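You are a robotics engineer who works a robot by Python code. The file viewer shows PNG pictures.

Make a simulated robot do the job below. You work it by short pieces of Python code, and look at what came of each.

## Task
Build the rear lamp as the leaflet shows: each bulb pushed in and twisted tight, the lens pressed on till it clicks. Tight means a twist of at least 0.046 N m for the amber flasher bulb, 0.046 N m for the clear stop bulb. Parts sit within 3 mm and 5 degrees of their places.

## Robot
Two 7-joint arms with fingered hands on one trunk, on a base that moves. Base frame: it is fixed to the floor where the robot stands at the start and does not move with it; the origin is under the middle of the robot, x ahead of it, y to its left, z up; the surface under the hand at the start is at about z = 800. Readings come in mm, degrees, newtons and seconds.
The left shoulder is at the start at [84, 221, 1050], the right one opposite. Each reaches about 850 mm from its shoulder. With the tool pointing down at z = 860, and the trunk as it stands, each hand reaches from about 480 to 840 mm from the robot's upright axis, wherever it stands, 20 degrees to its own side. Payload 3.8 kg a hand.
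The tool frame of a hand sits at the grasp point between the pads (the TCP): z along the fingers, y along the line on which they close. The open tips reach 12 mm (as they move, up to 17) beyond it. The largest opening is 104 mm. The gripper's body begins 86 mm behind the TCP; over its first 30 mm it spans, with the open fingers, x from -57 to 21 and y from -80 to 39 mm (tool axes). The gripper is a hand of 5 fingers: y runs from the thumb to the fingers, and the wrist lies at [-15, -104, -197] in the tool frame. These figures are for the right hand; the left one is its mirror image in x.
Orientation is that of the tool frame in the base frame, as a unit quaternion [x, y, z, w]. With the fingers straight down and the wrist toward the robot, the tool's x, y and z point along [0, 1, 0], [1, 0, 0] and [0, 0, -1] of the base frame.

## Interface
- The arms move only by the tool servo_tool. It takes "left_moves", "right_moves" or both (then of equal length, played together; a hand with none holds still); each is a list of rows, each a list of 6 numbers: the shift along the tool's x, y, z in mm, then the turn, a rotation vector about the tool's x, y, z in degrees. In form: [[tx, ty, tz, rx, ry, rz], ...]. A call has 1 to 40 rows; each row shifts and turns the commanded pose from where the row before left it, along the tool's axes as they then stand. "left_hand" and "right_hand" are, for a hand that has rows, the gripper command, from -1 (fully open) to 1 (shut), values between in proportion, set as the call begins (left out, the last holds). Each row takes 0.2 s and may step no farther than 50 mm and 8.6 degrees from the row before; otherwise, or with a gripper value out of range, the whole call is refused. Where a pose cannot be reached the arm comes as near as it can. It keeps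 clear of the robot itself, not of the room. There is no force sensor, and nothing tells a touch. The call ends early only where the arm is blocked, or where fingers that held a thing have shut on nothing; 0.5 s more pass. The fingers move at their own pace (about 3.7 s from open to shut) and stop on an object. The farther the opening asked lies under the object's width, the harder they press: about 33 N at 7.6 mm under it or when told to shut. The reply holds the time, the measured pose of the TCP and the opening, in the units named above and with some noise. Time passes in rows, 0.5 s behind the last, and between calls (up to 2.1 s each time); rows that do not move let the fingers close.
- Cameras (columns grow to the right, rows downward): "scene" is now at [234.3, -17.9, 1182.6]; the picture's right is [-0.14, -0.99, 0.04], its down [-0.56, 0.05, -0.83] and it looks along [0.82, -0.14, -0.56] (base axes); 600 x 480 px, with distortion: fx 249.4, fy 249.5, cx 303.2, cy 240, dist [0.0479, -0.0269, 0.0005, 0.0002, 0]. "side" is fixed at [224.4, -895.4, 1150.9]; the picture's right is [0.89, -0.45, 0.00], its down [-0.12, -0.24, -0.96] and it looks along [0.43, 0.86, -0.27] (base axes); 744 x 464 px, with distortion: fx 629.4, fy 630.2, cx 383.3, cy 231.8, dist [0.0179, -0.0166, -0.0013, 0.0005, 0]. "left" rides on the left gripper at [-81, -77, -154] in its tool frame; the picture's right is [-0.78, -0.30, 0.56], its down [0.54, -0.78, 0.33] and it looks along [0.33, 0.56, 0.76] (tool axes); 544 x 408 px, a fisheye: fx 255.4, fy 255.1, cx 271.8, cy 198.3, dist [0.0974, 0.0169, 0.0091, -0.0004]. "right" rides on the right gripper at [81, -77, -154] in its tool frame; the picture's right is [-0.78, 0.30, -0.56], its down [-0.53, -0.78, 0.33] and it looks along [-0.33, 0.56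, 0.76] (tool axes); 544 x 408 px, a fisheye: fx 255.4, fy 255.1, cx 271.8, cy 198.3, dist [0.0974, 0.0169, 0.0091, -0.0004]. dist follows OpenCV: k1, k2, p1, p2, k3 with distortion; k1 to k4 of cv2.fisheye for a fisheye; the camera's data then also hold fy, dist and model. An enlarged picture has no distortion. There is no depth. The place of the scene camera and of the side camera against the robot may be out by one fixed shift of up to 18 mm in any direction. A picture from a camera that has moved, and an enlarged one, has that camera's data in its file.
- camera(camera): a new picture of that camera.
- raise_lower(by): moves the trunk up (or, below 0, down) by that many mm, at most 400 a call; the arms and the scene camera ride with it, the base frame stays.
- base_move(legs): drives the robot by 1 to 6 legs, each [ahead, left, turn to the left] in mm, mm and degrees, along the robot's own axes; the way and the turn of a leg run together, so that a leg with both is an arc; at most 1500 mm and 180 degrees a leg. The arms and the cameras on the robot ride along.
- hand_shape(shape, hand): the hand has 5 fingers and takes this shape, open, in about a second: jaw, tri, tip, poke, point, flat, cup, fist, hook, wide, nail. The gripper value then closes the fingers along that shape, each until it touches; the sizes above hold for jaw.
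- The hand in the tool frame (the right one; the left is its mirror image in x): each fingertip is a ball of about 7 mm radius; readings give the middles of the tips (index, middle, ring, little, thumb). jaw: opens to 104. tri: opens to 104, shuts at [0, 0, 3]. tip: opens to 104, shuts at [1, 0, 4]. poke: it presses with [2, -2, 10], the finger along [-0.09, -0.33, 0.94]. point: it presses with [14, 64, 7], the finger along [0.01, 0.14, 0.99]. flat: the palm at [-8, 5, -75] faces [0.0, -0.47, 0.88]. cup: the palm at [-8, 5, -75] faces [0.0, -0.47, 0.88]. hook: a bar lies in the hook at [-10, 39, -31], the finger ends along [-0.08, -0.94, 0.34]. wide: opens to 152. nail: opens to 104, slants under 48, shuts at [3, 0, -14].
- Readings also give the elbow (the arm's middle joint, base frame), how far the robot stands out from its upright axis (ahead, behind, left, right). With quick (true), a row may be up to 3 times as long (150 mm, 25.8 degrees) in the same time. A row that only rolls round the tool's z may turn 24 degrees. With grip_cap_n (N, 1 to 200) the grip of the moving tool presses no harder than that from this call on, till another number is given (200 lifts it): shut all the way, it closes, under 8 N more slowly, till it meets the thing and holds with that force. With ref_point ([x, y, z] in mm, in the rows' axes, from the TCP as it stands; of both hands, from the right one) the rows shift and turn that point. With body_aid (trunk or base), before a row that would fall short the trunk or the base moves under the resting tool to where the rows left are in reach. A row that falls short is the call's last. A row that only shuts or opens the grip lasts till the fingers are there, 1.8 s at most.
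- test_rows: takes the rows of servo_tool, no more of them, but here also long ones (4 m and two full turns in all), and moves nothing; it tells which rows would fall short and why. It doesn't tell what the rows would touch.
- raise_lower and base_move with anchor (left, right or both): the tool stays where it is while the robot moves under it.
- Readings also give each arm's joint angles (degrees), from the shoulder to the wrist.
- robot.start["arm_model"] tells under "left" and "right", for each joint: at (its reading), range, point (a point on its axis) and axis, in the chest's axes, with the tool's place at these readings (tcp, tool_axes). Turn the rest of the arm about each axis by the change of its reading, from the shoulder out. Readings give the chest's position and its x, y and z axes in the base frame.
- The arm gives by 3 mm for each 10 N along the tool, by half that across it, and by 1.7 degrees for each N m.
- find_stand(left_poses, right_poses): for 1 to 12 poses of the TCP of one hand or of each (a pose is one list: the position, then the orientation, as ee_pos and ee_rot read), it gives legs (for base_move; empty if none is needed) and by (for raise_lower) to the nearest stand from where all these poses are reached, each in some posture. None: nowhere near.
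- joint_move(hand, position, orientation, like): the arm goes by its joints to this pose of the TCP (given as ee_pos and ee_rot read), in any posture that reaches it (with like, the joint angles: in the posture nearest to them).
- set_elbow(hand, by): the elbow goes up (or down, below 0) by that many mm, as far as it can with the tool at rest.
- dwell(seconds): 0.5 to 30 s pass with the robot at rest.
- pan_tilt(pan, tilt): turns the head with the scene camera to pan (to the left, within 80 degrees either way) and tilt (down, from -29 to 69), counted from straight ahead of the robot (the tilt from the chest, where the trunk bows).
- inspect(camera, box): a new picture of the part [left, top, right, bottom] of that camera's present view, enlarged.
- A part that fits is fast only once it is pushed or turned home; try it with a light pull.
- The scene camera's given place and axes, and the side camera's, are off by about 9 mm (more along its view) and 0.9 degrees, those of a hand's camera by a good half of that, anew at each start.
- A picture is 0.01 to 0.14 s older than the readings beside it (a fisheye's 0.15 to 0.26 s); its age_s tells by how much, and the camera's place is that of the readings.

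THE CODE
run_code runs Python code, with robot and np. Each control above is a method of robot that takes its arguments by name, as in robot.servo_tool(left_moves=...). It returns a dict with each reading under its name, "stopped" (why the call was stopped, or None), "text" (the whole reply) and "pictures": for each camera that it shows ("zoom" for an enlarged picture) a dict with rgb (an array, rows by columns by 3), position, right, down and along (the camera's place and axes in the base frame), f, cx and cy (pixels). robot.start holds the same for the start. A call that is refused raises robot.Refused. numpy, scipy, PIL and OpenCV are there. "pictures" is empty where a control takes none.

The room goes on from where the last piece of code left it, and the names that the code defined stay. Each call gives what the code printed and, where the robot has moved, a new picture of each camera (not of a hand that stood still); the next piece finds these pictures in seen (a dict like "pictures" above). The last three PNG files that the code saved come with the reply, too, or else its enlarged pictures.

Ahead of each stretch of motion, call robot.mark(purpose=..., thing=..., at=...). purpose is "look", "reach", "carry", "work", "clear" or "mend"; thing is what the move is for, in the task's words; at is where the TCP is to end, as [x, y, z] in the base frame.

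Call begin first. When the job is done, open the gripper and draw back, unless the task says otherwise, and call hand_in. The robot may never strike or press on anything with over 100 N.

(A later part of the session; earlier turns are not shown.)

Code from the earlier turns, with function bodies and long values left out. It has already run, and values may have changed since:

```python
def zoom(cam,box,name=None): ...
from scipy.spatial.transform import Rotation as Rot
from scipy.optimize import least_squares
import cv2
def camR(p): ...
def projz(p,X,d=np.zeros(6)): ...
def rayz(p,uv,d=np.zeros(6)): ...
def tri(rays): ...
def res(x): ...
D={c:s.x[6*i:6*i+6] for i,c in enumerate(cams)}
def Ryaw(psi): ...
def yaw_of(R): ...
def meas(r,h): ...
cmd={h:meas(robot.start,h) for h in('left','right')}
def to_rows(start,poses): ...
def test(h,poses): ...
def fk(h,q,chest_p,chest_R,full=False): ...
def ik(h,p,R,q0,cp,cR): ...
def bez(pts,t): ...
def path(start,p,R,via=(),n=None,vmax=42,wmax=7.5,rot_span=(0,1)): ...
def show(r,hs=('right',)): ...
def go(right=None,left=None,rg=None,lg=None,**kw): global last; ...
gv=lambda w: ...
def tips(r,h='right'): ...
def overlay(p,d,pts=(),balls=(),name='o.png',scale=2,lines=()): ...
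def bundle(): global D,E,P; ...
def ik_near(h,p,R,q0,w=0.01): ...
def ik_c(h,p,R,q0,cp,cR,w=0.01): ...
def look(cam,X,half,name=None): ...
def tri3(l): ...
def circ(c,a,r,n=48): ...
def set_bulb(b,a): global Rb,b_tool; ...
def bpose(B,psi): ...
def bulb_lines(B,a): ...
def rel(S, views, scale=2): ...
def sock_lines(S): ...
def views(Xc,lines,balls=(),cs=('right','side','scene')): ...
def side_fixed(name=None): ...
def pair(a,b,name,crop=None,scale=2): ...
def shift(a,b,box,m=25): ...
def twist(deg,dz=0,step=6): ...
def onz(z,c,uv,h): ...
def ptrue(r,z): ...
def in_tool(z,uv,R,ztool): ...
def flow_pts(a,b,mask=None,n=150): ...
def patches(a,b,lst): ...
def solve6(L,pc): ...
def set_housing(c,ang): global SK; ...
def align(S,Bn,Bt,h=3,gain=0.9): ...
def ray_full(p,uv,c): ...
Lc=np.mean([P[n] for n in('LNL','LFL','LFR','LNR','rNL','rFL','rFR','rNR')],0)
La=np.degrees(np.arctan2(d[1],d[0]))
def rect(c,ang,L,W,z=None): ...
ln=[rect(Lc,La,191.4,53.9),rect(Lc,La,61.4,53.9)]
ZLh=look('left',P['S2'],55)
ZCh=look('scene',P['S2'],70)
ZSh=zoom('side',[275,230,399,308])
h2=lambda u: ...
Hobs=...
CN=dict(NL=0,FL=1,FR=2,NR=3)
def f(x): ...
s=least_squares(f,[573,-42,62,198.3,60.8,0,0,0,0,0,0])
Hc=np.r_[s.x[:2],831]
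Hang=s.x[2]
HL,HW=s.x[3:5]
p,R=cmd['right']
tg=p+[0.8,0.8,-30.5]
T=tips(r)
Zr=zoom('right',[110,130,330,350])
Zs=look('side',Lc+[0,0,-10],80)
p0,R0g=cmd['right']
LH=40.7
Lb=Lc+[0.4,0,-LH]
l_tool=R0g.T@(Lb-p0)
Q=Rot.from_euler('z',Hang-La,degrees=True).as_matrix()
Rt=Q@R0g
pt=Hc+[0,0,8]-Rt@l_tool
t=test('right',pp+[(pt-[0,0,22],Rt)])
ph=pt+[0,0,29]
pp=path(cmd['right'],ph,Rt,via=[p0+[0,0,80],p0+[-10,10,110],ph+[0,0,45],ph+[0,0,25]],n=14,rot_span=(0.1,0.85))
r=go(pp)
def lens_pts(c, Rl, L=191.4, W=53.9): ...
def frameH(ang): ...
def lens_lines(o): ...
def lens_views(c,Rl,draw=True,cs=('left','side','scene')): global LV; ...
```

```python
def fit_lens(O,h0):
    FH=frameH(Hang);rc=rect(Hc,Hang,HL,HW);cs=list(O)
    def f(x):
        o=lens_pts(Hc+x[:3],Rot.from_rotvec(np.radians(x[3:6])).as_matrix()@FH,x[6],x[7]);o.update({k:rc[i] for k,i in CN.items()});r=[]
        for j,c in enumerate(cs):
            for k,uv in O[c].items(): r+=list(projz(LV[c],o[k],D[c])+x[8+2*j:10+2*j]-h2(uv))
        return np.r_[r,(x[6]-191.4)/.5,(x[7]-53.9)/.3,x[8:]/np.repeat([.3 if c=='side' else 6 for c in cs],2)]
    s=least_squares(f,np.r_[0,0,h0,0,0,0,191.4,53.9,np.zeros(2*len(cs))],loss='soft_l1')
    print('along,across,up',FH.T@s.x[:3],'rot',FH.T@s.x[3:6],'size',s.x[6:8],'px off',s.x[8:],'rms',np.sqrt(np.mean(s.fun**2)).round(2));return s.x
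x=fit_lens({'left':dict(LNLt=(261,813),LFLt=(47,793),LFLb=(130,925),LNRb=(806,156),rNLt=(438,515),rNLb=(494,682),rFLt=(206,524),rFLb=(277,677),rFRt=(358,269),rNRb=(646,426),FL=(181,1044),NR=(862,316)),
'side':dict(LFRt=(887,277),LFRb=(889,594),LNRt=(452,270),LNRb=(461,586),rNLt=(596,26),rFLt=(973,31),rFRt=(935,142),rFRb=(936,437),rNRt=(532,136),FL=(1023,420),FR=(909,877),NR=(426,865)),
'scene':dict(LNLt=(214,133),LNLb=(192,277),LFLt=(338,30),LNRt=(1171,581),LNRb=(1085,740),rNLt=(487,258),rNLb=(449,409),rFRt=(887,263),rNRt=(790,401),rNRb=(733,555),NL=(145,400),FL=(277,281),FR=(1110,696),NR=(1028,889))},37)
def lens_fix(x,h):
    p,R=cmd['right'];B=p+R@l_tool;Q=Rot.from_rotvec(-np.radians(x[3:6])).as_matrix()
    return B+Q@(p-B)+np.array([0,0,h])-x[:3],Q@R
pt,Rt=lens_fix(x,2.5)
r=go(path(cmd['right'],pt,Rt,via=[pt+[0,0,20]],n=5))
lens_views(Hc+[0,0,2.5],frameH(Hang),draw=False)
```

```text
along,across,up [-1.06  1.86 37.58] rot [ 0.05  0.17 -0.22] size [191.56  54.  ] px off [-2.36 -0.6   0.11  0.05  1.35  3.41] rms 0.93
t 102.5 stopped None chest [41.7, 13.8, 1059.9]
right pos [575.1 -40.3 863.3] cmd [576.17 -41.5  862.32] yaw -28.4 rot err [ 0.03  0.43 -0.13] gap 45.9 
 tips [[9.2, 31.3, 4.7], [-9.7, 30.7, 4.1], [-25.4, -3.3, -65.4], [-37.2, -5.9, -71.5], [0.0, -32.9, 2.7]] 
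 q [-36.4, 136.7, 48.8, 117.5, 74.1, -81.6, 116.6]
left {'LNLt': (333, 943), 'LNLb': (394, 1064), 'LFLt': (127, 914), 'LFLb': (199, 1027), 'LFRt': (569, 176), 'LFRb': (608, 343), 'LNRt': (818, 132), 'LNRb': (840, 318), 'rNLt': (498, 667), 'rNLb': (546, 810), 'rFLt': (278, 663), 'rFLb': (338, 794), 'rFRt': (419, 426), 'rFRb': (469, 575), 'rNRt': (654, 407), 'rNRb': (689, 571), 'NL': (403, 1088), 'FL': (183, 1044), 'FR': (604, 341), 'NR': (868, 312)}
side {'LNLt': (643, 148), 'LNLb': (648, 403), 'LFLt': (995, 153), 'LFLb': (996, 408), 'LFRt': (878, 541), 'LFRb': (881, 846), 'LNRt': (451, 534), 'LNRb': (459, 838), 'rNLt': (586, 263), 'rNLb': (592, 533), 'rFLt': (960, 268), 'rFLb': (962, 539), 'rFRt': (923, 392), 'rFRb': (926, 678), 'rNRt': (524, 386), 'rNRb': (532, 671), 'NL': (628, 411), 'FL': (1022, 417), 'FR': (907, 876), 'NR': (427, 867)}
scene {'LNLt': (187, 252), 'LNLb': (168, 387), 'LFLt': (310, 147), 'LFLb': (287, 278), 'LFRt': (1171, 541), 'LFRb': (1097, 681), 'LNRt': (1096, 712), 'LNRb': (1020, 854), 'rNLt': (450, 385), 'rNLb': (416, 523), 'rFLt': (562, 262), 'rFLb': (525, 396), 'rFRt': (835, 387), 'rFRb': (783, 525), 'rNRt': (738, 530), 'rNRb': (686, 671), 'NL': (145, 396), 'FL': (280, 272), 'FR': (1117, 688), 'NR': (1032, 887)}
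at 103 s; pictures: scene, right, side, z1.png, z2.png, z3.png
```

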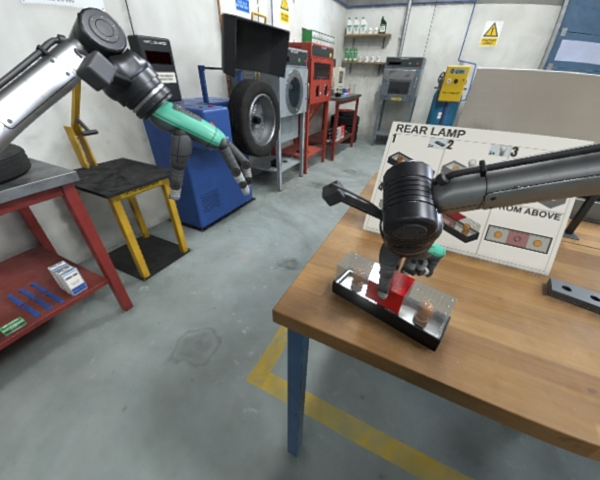

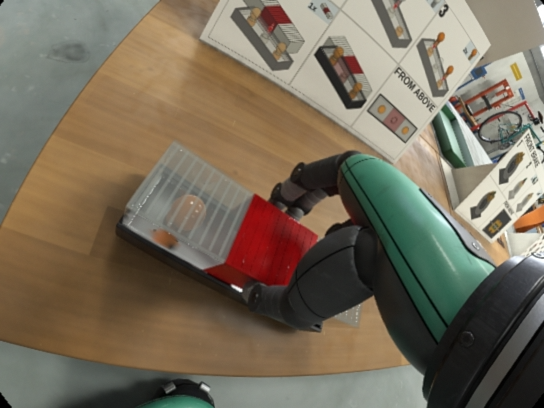

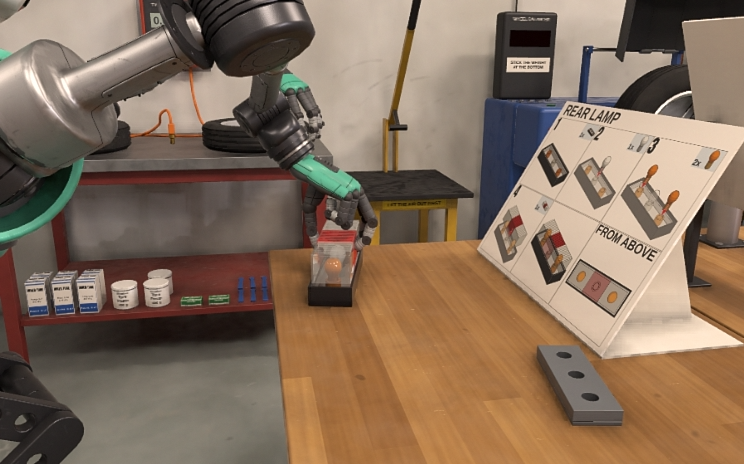

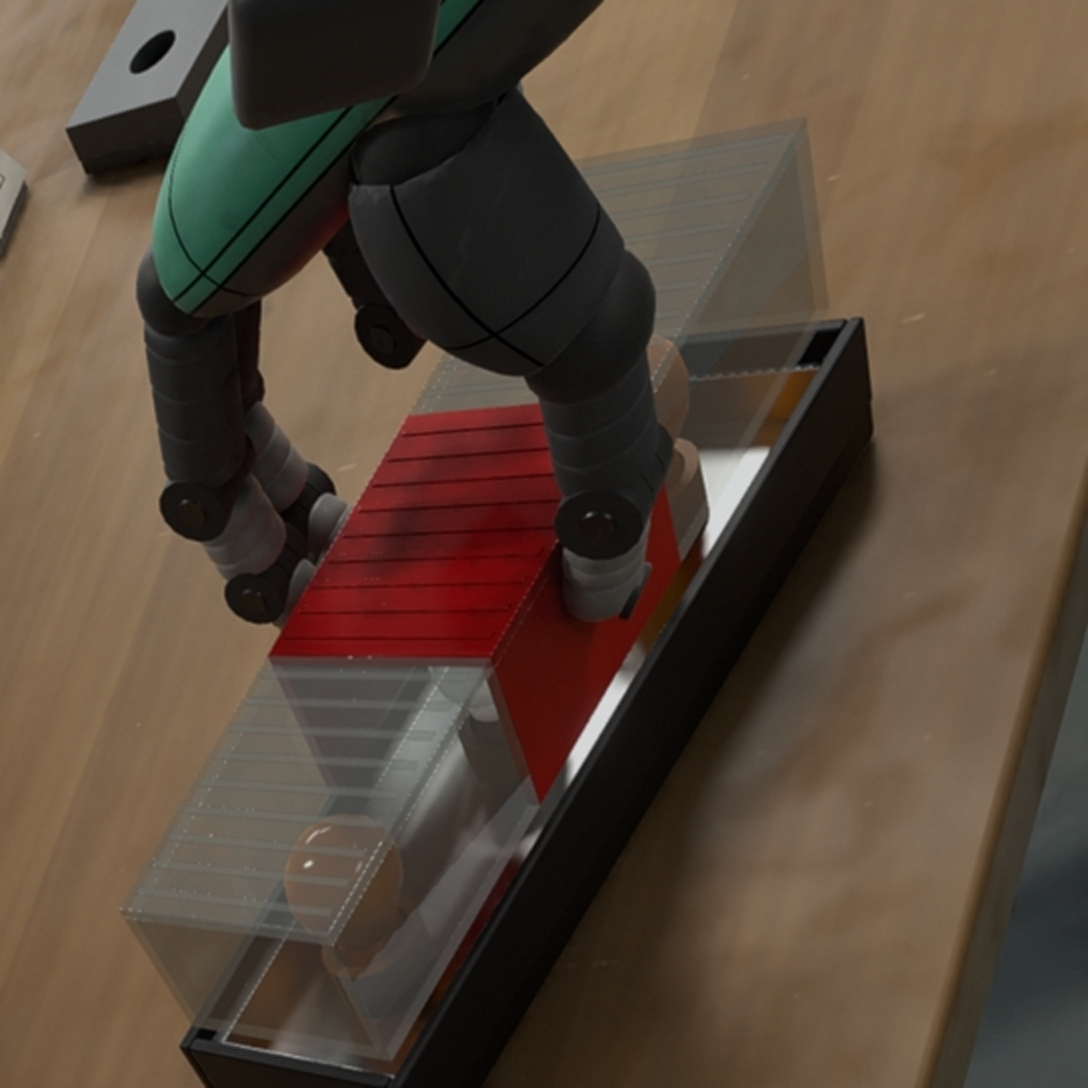

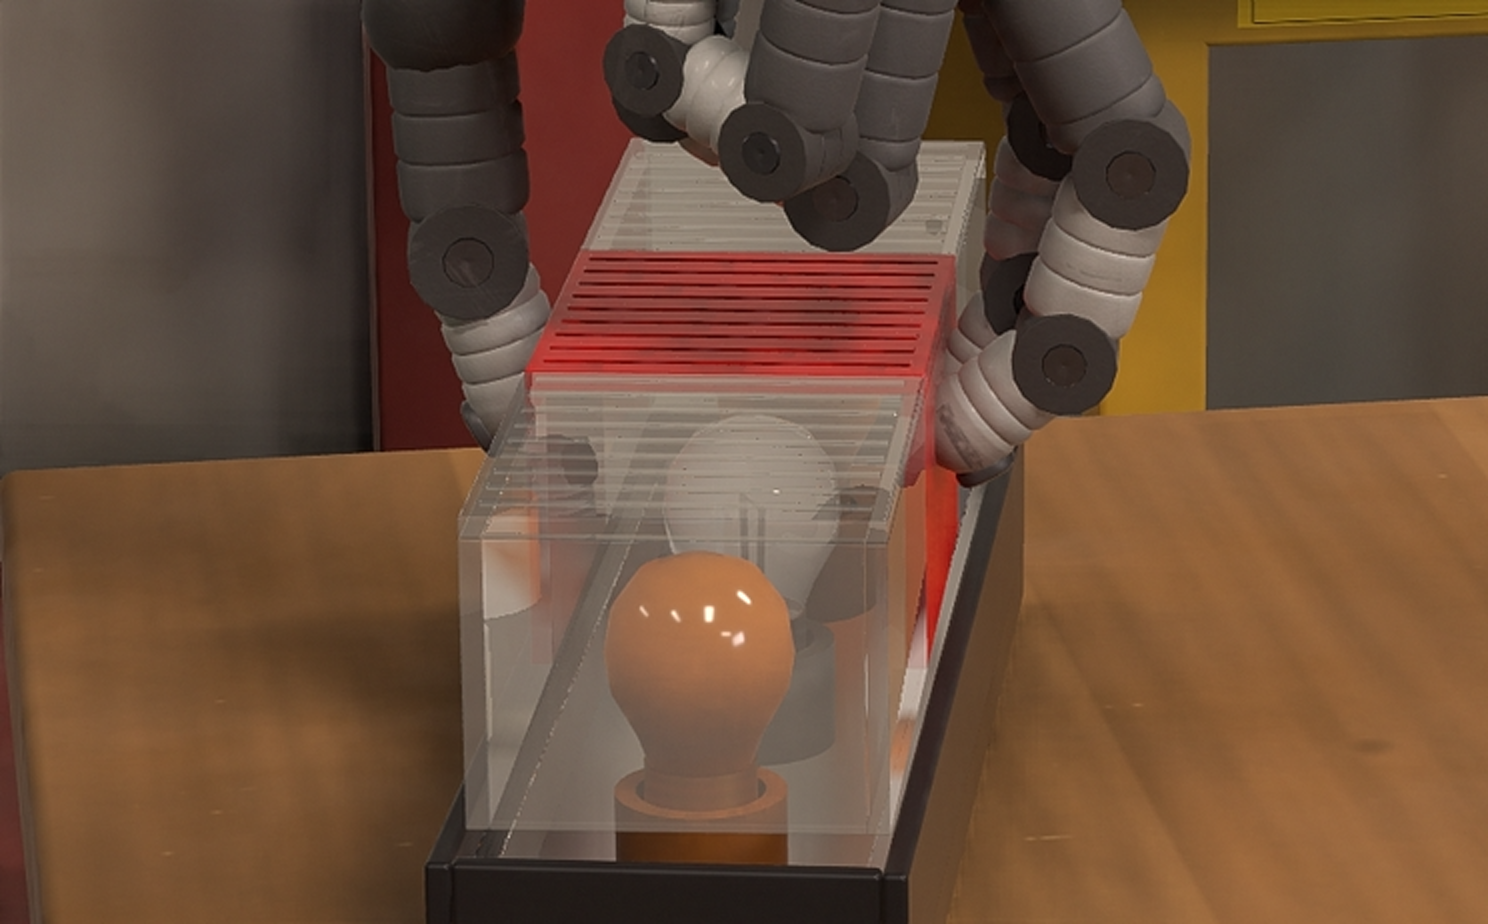

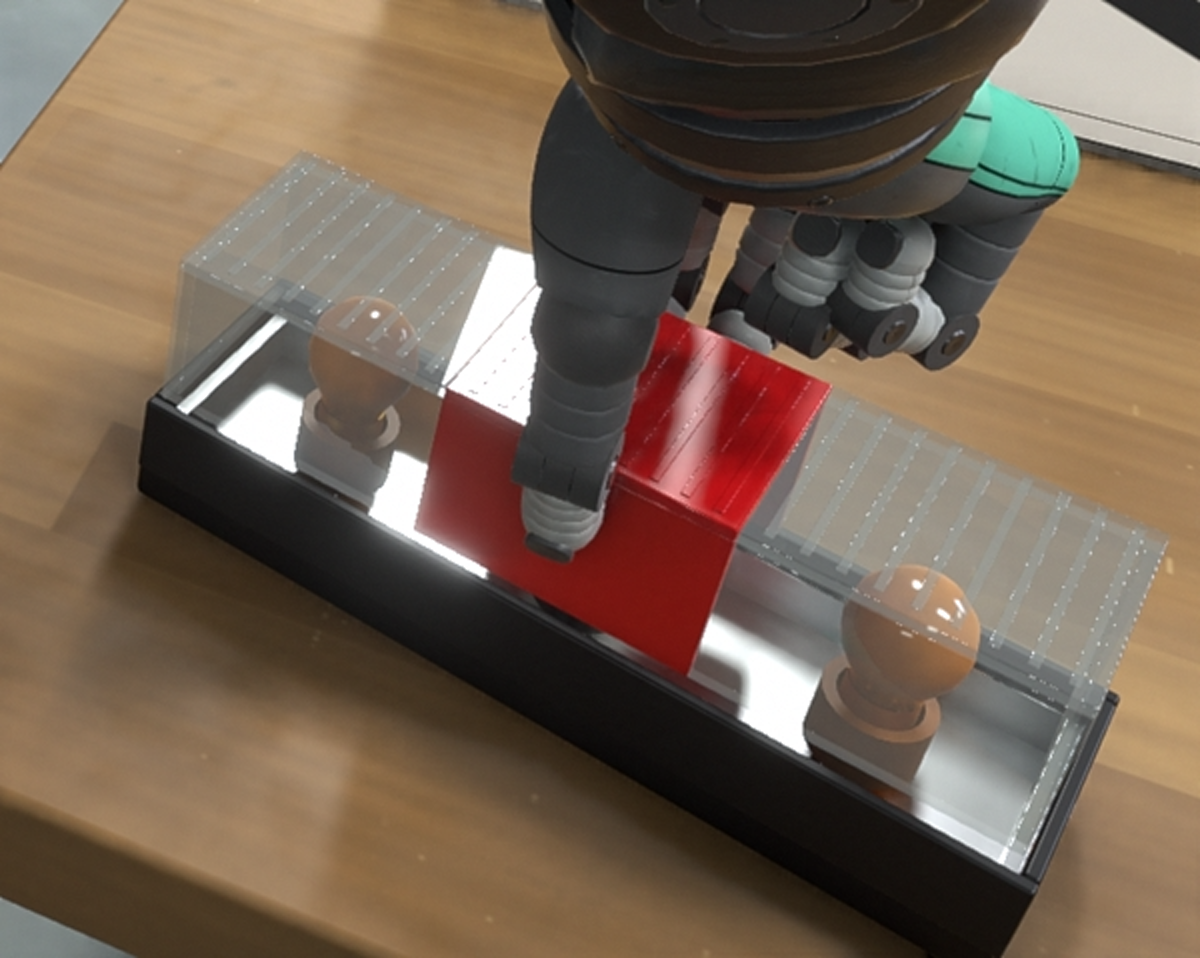

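```python
x=fit_lens({'left':dict(LNLt=(333,938),LNLb=(391,1059),LFLt=(120,909),LFLb=(194,1023),LNRt=(805,118),LNRb=(829,309),rNLt=(493,658),rNLb=(541,803),rFLt=(270,657),rFRt=(409,416),rNRb=(681,563),FL=(180,1046),NR=(862,317)),
'side':dict(LNLt=(632,138),LFLt=(985,142),LFRt=(888,526),LFRb=(890,834),LNRt=(458,521),LNRb=(466,829),rNLt=(582,251),rFLt=(956,255),rFRt=(925,378),rFRb=(928,666),rNRt=(526,373),rNRb=(533,662),FL=(1023,420),FR=(909,877),NR=(426,865)),
'scene':dict(LNLt=(180,262),LFLt=(301,151),LFRt=(1169,541),rNLt=(445,390),rNLb=(414,528),rFRt=(831,386),rNRt=(737,531),rNRb=(688,675),NL=(148,402),FR=(1120,697),NR=(1036,892))},3)
pt,Rt=lens_fix(x,1.0)
r=go(path(cmd['right'],pt,Rt,n=2))
lens_views(Hc+[0,0,1.0],frameH(Hang),draw=False)
```

```text
along,across,up [ 0.81 -0.29  3.97] rot [-0.09 -0.06  0.78] size [191.74  53.98] px off [-2.7  -2.46  0.13  0.06  0.24  4.17] rms 0.99
t 103.2 stopped None chest [41.7, 13.8, 1059.9]
right pos [574.  -42.9 860.2] cmd [576.06 -42.43 859.35] yaw -29.3 rot err [-0.06  0.37  0.01] gap 45.9 
 tips [[9.2, 31.3, 4.7], [-9.7, 30.7, 4.1], [-25.4, -3.3, -65.4], [-37.2, -5.9, -71.5], [0.0, -32.9, 2.7]] 
 q [-36.7, 136.8, 48.5, 117.4, 74.1, -81.8, 117.6]
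left {'LNLt': (335, 947), 'LNLb': (396, 1068), 'LFLt': (130, 918), 'LFLb': (201, 1030), 'LFRt': (571, 182), 'LFRb': (609, 349), 'LNRt': (819, 139), 'LNRb': (841, 324), 'rNLt': (500, 672), 'rNLb': (548, 815), 'rFLt': (280, 667), 'rFLb': (340, 798), 'rFRt': (421, 431), 'rFRb': (471, 580), 'rNRt': (655, 413), 'rNRb': (690, 576), 'NL': (403, 1088), 'FL': (182, 1044), 'FR': (604, 340), 'NR': (868, 312)}
side {'LNLt': (643, 157), 'LNLb': (648, 412), 'LFLt': (995, 162), 'LFLb': (996, 418), 'LFRt': (878, 553), 'LFRb': (882, 857), 'LNRt': (451, 546), 'LNRb': (460, 849), 'rNLt': (586, 273), 'rNLb': (592, 542), 'rFLt': (960, 278), 'rFLb': (962, 549), 'rFRt': (923, 403), 'rFRb': (926, 689), 'rNRt': (525, 396), 'rNRb': (532, 682), 'NL': (628, 411), 'FL': (1022, 417), 'FR': (907, 876), 'NR': (427, 867)}
scene {'LNLt': (186, 257), 'LNLb': (167, 392), 'LFLt': (309, 152), 'LFLb': (286, 282), 'LFRt': (1168, 547), 'LFRb': (1094, 686), 'LNRt': (1093, 717), 'LNRb': (1017, 859), 'rNLt': (448, 390), 'rNLb': (415, 528), 'rFLt': (560, 267), 'rFLb': (524, 401), 'rFRt': (833, 393), 'rFRb': (781, 530), 'rNRt': (736, 536), 'rNRb': (685, 676), 'NL': (145, 396), 'FL': (280, 272), 'FR': (1117, 689), 'NR': (1031, 887)}
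at 103 s; pictures: scene, right, side, z1.png, z2.png, z3.png
```

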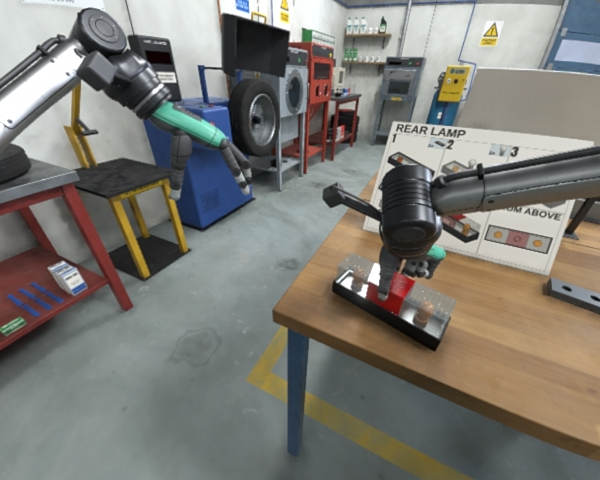

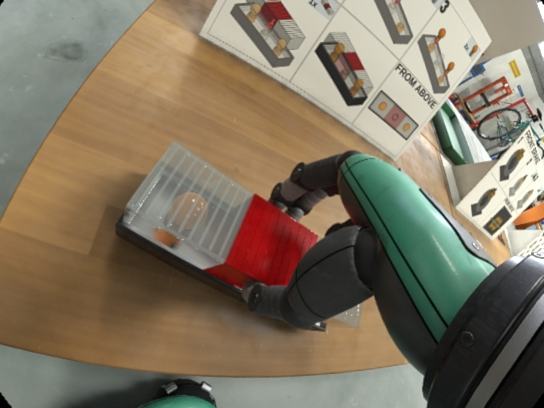

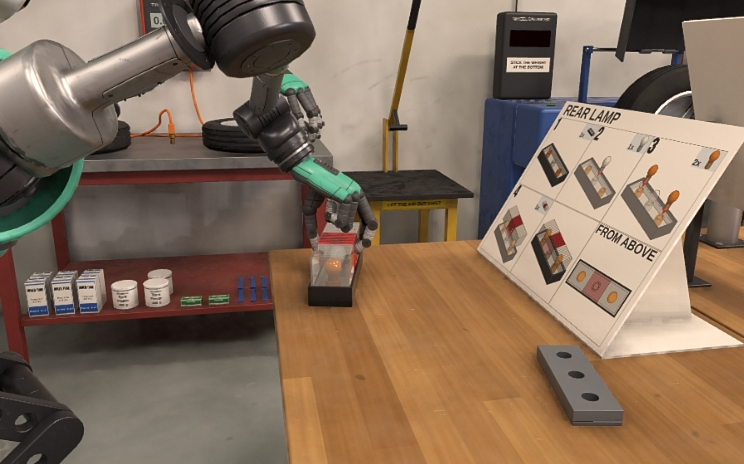

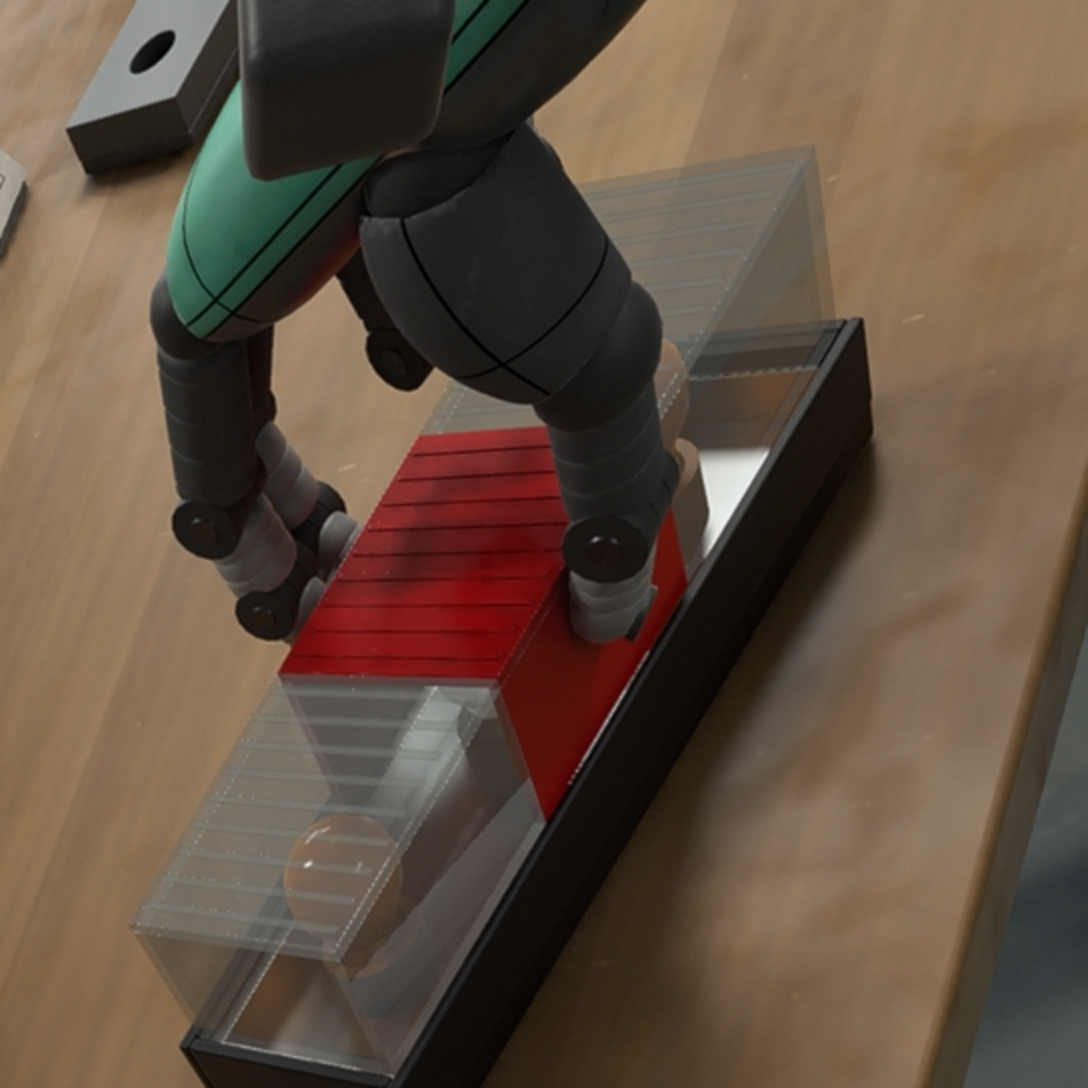

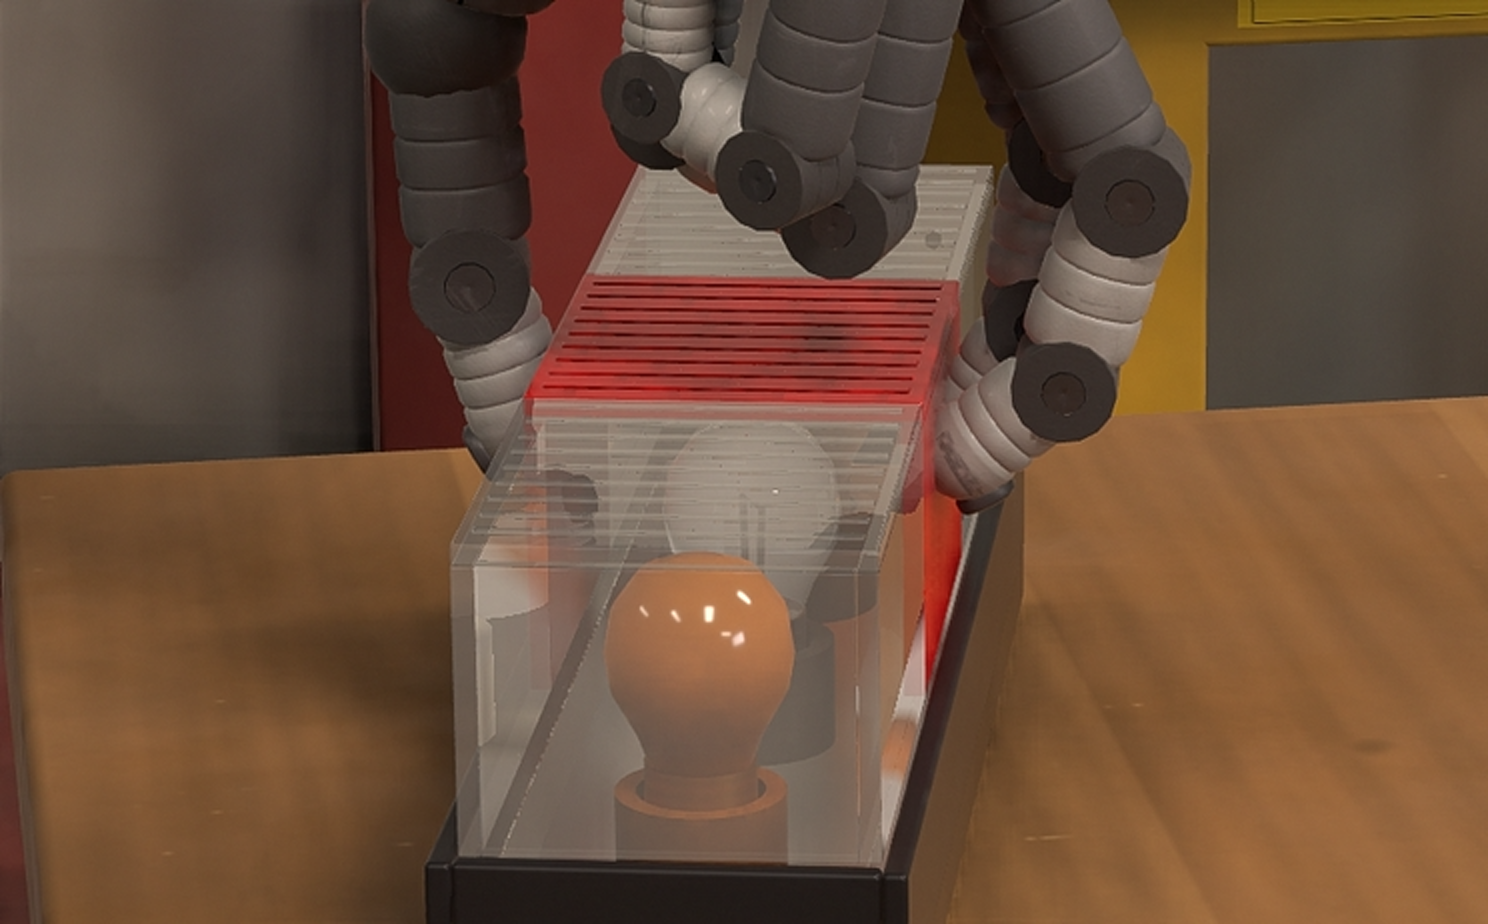

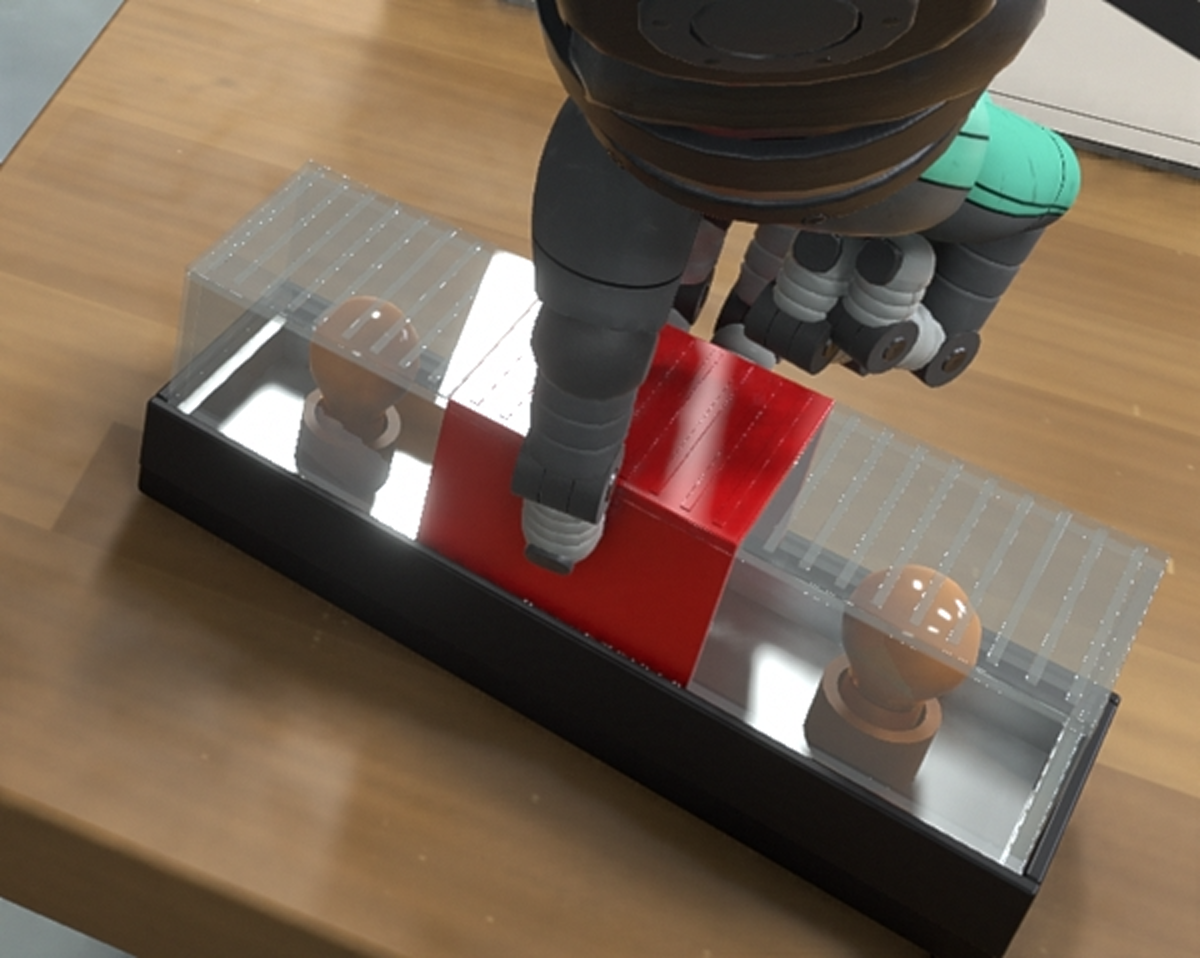

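```python
LB=[273,218,397,296]
def lens_h(ref,new):
    k=-(projz(ref,Hc+[0,0,41],D['side'])-projz(ref,Hc+[0,0,40],D['side']))[1]
    def red_rows(z):
        a=z['rgb'].astype(float);m=(a[:,:,0]-(a[:,:,1]+a[:,:,2])/2)
        return m
    return k
def side_lens(name=None): return zoom('side',[273,224,397,302],name)
def lens_edge(z):
    # row of the near edge of the red top, in two column bands
    a=z['rgb'].astype(float);m=a[:,:,0]-a[:,:,1];out=[]
    for c0,c1 in((280,310),(410,440)):
        pr=cv2.GaussianBlur(m[:,c0:c1].mean(1)[:,None],(1,0),0,sigmaY=1.0).ravel();g=np.diff(pr)[60:260];i=g.argmin();w=-g[i-2:i+3];out.append(60+i+(w*np.arange(-2,3)).sum()/w.sum())
    return np.array(out)
L0=side_lens();e0=lens_edge(L0)
o=lens_pts(Hc,frameH(Hang));kz=(projz(L0,o['rNRt'],D['side'])-projz(L0,o['rNRt']+[0,0,1],D['side']))[1]
print(e0,kz,projz(L0,o['rNRt'],D['side']),projz(L0,o['rFRt'],D['side']))
p,R=cmd['right'];p_rim=p.copy()
robot.mark(purpose='work',thing='lens',at=[float(v) for v in p-[0,0,8]])
r=go([(p-[0,0,z],R) for z in(1,2.5,4.5,6)])
L1=side_lens('z1.png');print('lens sank',(lens_edge(L1)-e0)/kz)
look('scene',Hc+[0,0,15],72,'z2.png');
```

```text
[116.11 118.29] 3.862186800510983 [264.28 118.91] [481.14 122.4 ]
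t 104.4 stopped None chest [41.3, 13.7, 1060.0]
right pos [574.9 -42.8 857.1] cmd [576.06 -42.43 853.35] yaw -29.6 rot err [0.04 0.43 0.27] gap 45.9 
 tips [[9.2, 31.3, 4.7], [-9.7, 30.7, 4.1], [-25.4, -3.3, -65.4], [-37.2, -5.9, -71.5], [0.1, -31.9, 3.9]] 
 q [-37.1, 137.1, 48.4, 117.3, 73.7, -81.4, 118.1]
lens sank [4.36 4.56]
at 104 s; pictures: scene, right, side, z1.png, z2.png
```

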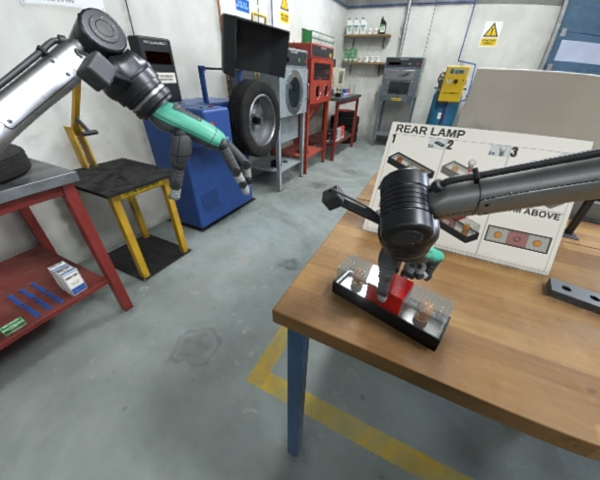

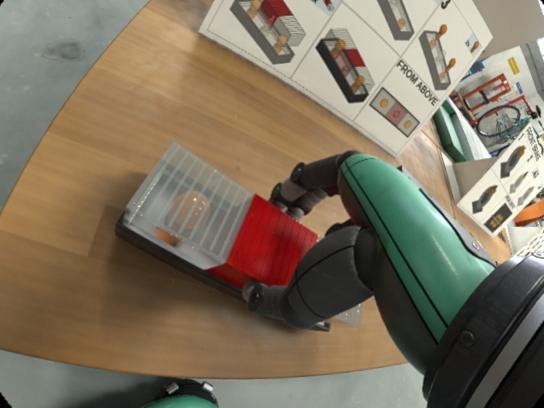

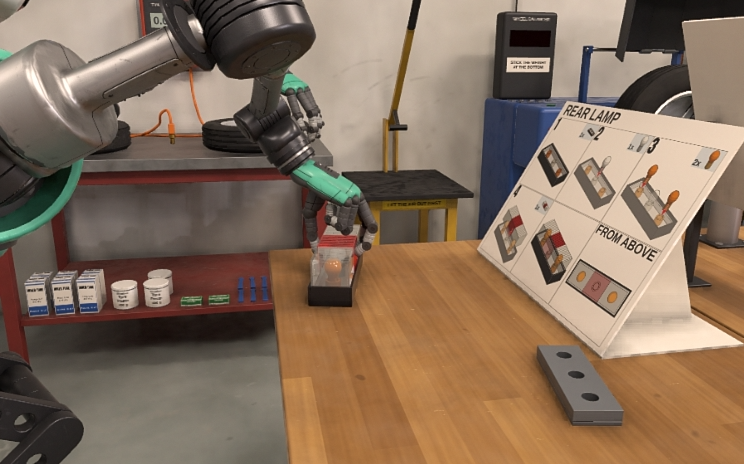

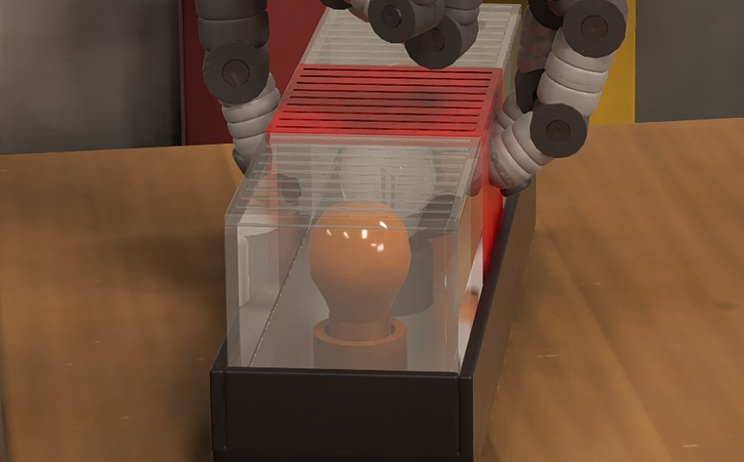

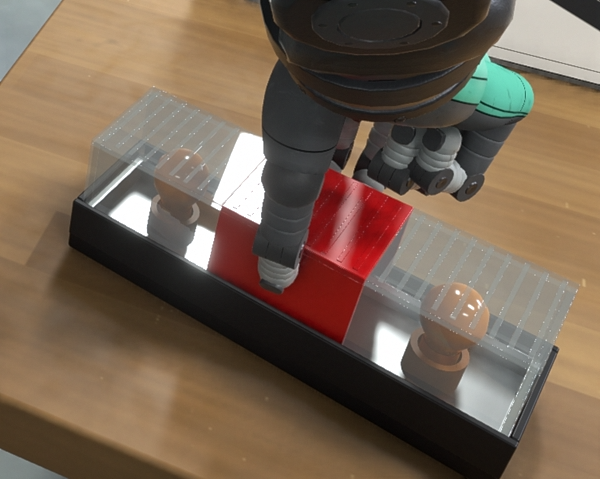

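```python
r=go([(p_rim-[0,0,z],R) for z in(7.3,8.6,10)],grip_cap_n=26)
L2=side_lens('z1.png');print('lens sank',(lens_edge(L2)-e0)/kz,'fingers',shift(L1,L2,(205,45,268,100))[1]/3.7,shift(L1,L2,(532,104,588,158))[1]/3.7)
look('scene',Hc+[0,0,15],72,'z2.png');
```

```text
t 105.3 stopped None chest [42.6, 13.6, 1060.9]
right pos [575.2 -41.9 855.2] cmd [576.06 -42.43 849.35] yaw -29.3 rot err [-0.12  0.47  0.01] gap 44.2 
 tips [[9.2, 31.3, 4.7], [-9.7, 30.7, 4.1], [-25.4, -3.3, -65.4], [-37.2, -5.9, -71.5], [0.1, -31.9, 3.9]] 
 q [-37.3, 137.0, 48.2, 117.3, 73.4, -81.1, 118.2]
lens sank [5.44 5.69] fingers 1.4800603889130257 1.6499146074056625
at 105 s; pictures: scene, side, z1.png, z2.png
```

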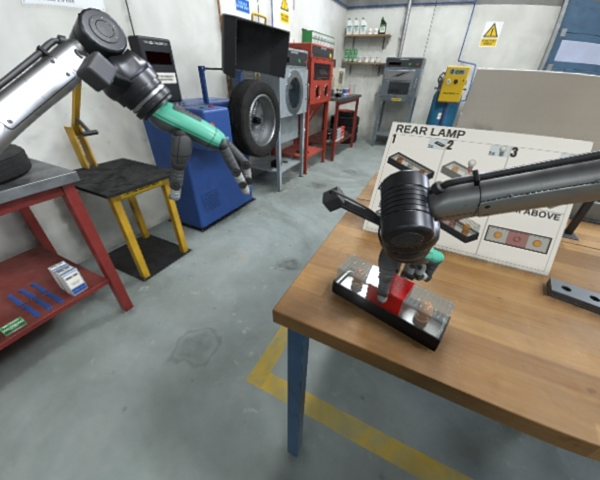

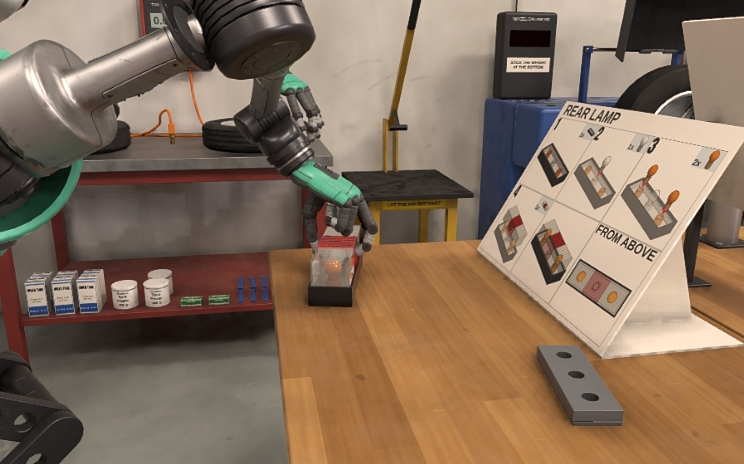

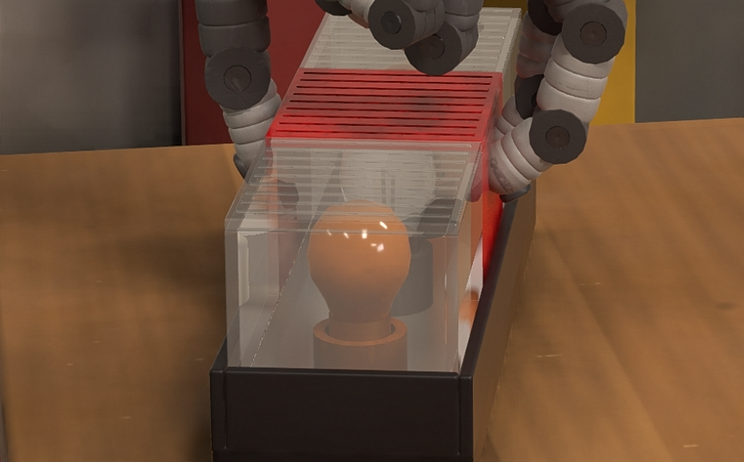

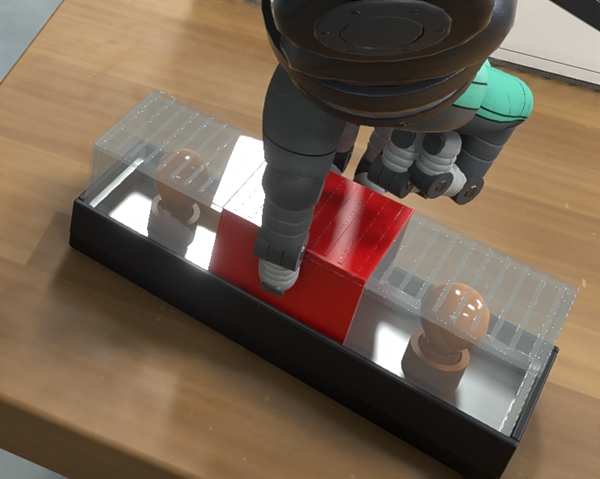

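```python
r=go([(p_rim-[0,0,z],R) for z in(11.3,12.6,14)])
L3=side_lens('z1.png');print('lens sank',(lens_edge(L3)-e0)/kz,'fingers',shift(L2,L3,(205,50,268,105))[1]/3.7,shift(L2,L3,(532,110,588,164))[1]/3.7)
look('scene',Hc+[0,0,15],72,'z2.png')
# ledge height from the earlier pictures of the open housing
print('ledge corners',tri3([(ZLh,'left',h2((176,961))),(ZCh,'scene',h2((311,257))),(ZSh,'side',h2((996,237)))]),tri3([(ZLh,'left',h2((354,997))),(ZCh,'scene',h2((211,357))),(ZSh,'side',h2((661,229)))]))
```

```text
t 106.0 stopped None chest [41.5, 13.8, 1061.3]
right pos [575.1 -41.8 854.7] cmd [576.06 -42.43 845.35] yaw -29.5 rot err [-0.23  0.66  0.17] gap 44.2 
 tips [[9.2, 31.3, 4.7], [-9.7, 30.7, 4.1], [-25.4, -3.3, -65.4], [-37.2, -5.9, -71.5], [0.1, -31.9, 3.9]] 
 q [-37.4, 137.1, 48.1, 117.3, 73.1, -81.0, 118.5]
lens sank [5.45 5.69] fingers 0.29173752343332443 0.2478398281980205
  res [0.98, 0.59, 0.49]
  res [1.14, 0.95, 0.91]
ledge corners [640.53  26.54 824.97] [599.    48.77 825.11]
at 106 s; pictures: scene, side, z1.png, z2.png
```

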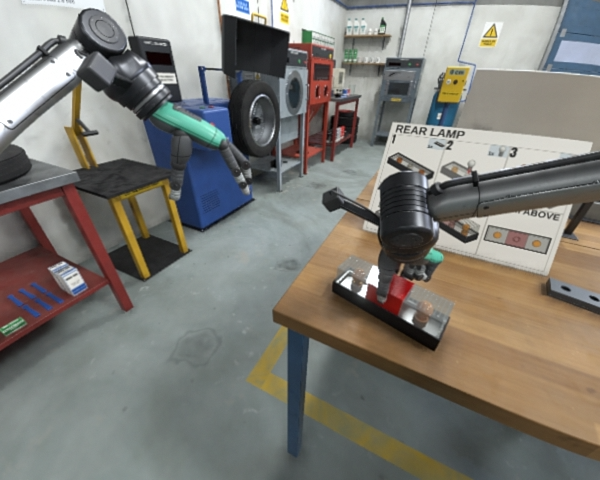

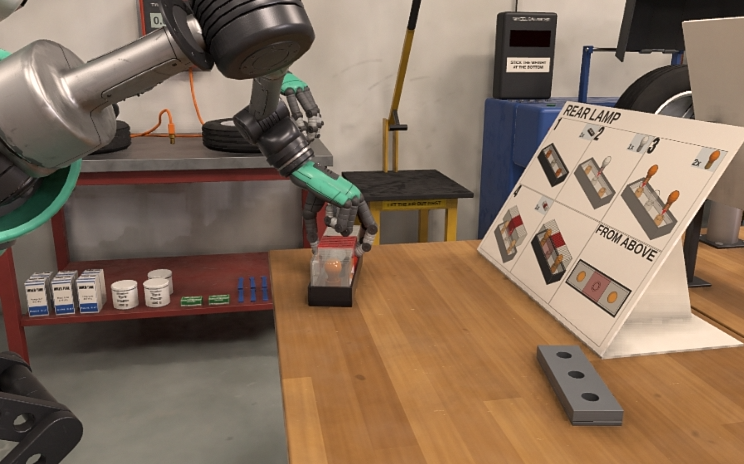

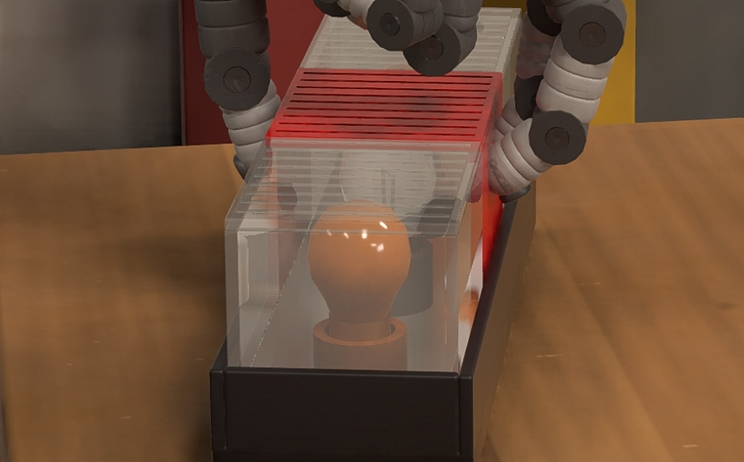

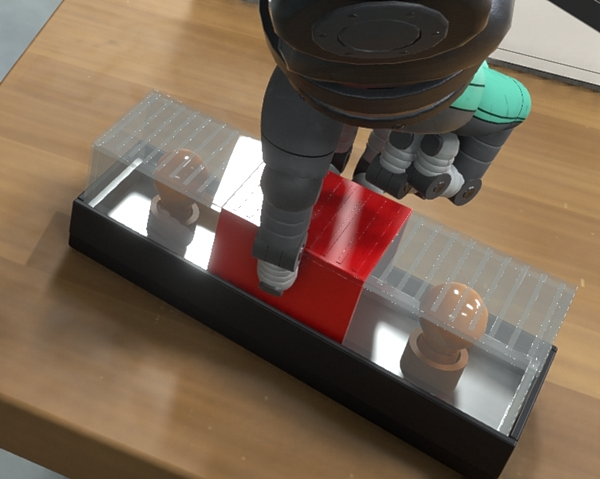

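```python
r=go([(p_rim-[0,0,z],R) for z in(11,8,5.5,3.5,1.5)])
L4=side_lens('z1.png');print('lens sank',(lens_edge(L4)-e0)/kz,'housing',shift(L3,L4,(200,360,480,420)),'lens end',shift(L3,L4,(215,205,470,240)))
look('scene',Hc+[0,0,15],72,'z2.png');look('left',Hc+[0,0,5],62,'z3.png');
```

```text
t 107.5 stopped None chest [43.1, 14.8, 1059.6]
right pos [575.9 -44.4 859.3] cmd [576.06 -42.43 857.85] yaw -29.3 rot err [0.04 0.43 0.01] gap 43.5 
 tips [[9.2, 31.3, 4.7], [-9.7, 30.7, 4.1], [-25.4, -3.3, -65.4], [-37.2, -5.9, -71.5], [0.1, -31.9, 3.9]] 
 q [-36.6, 136.9, 48.2, 117.6, 74.0, -81.5, 117.8]
lens sank [3.81 3.93] housing [-0.92 -6.91  1.  ] lens end [-0.13 -6.84  0.96]
at 107 s; pictures: scene, right, side, z1.png, z2.png, z3.png
```

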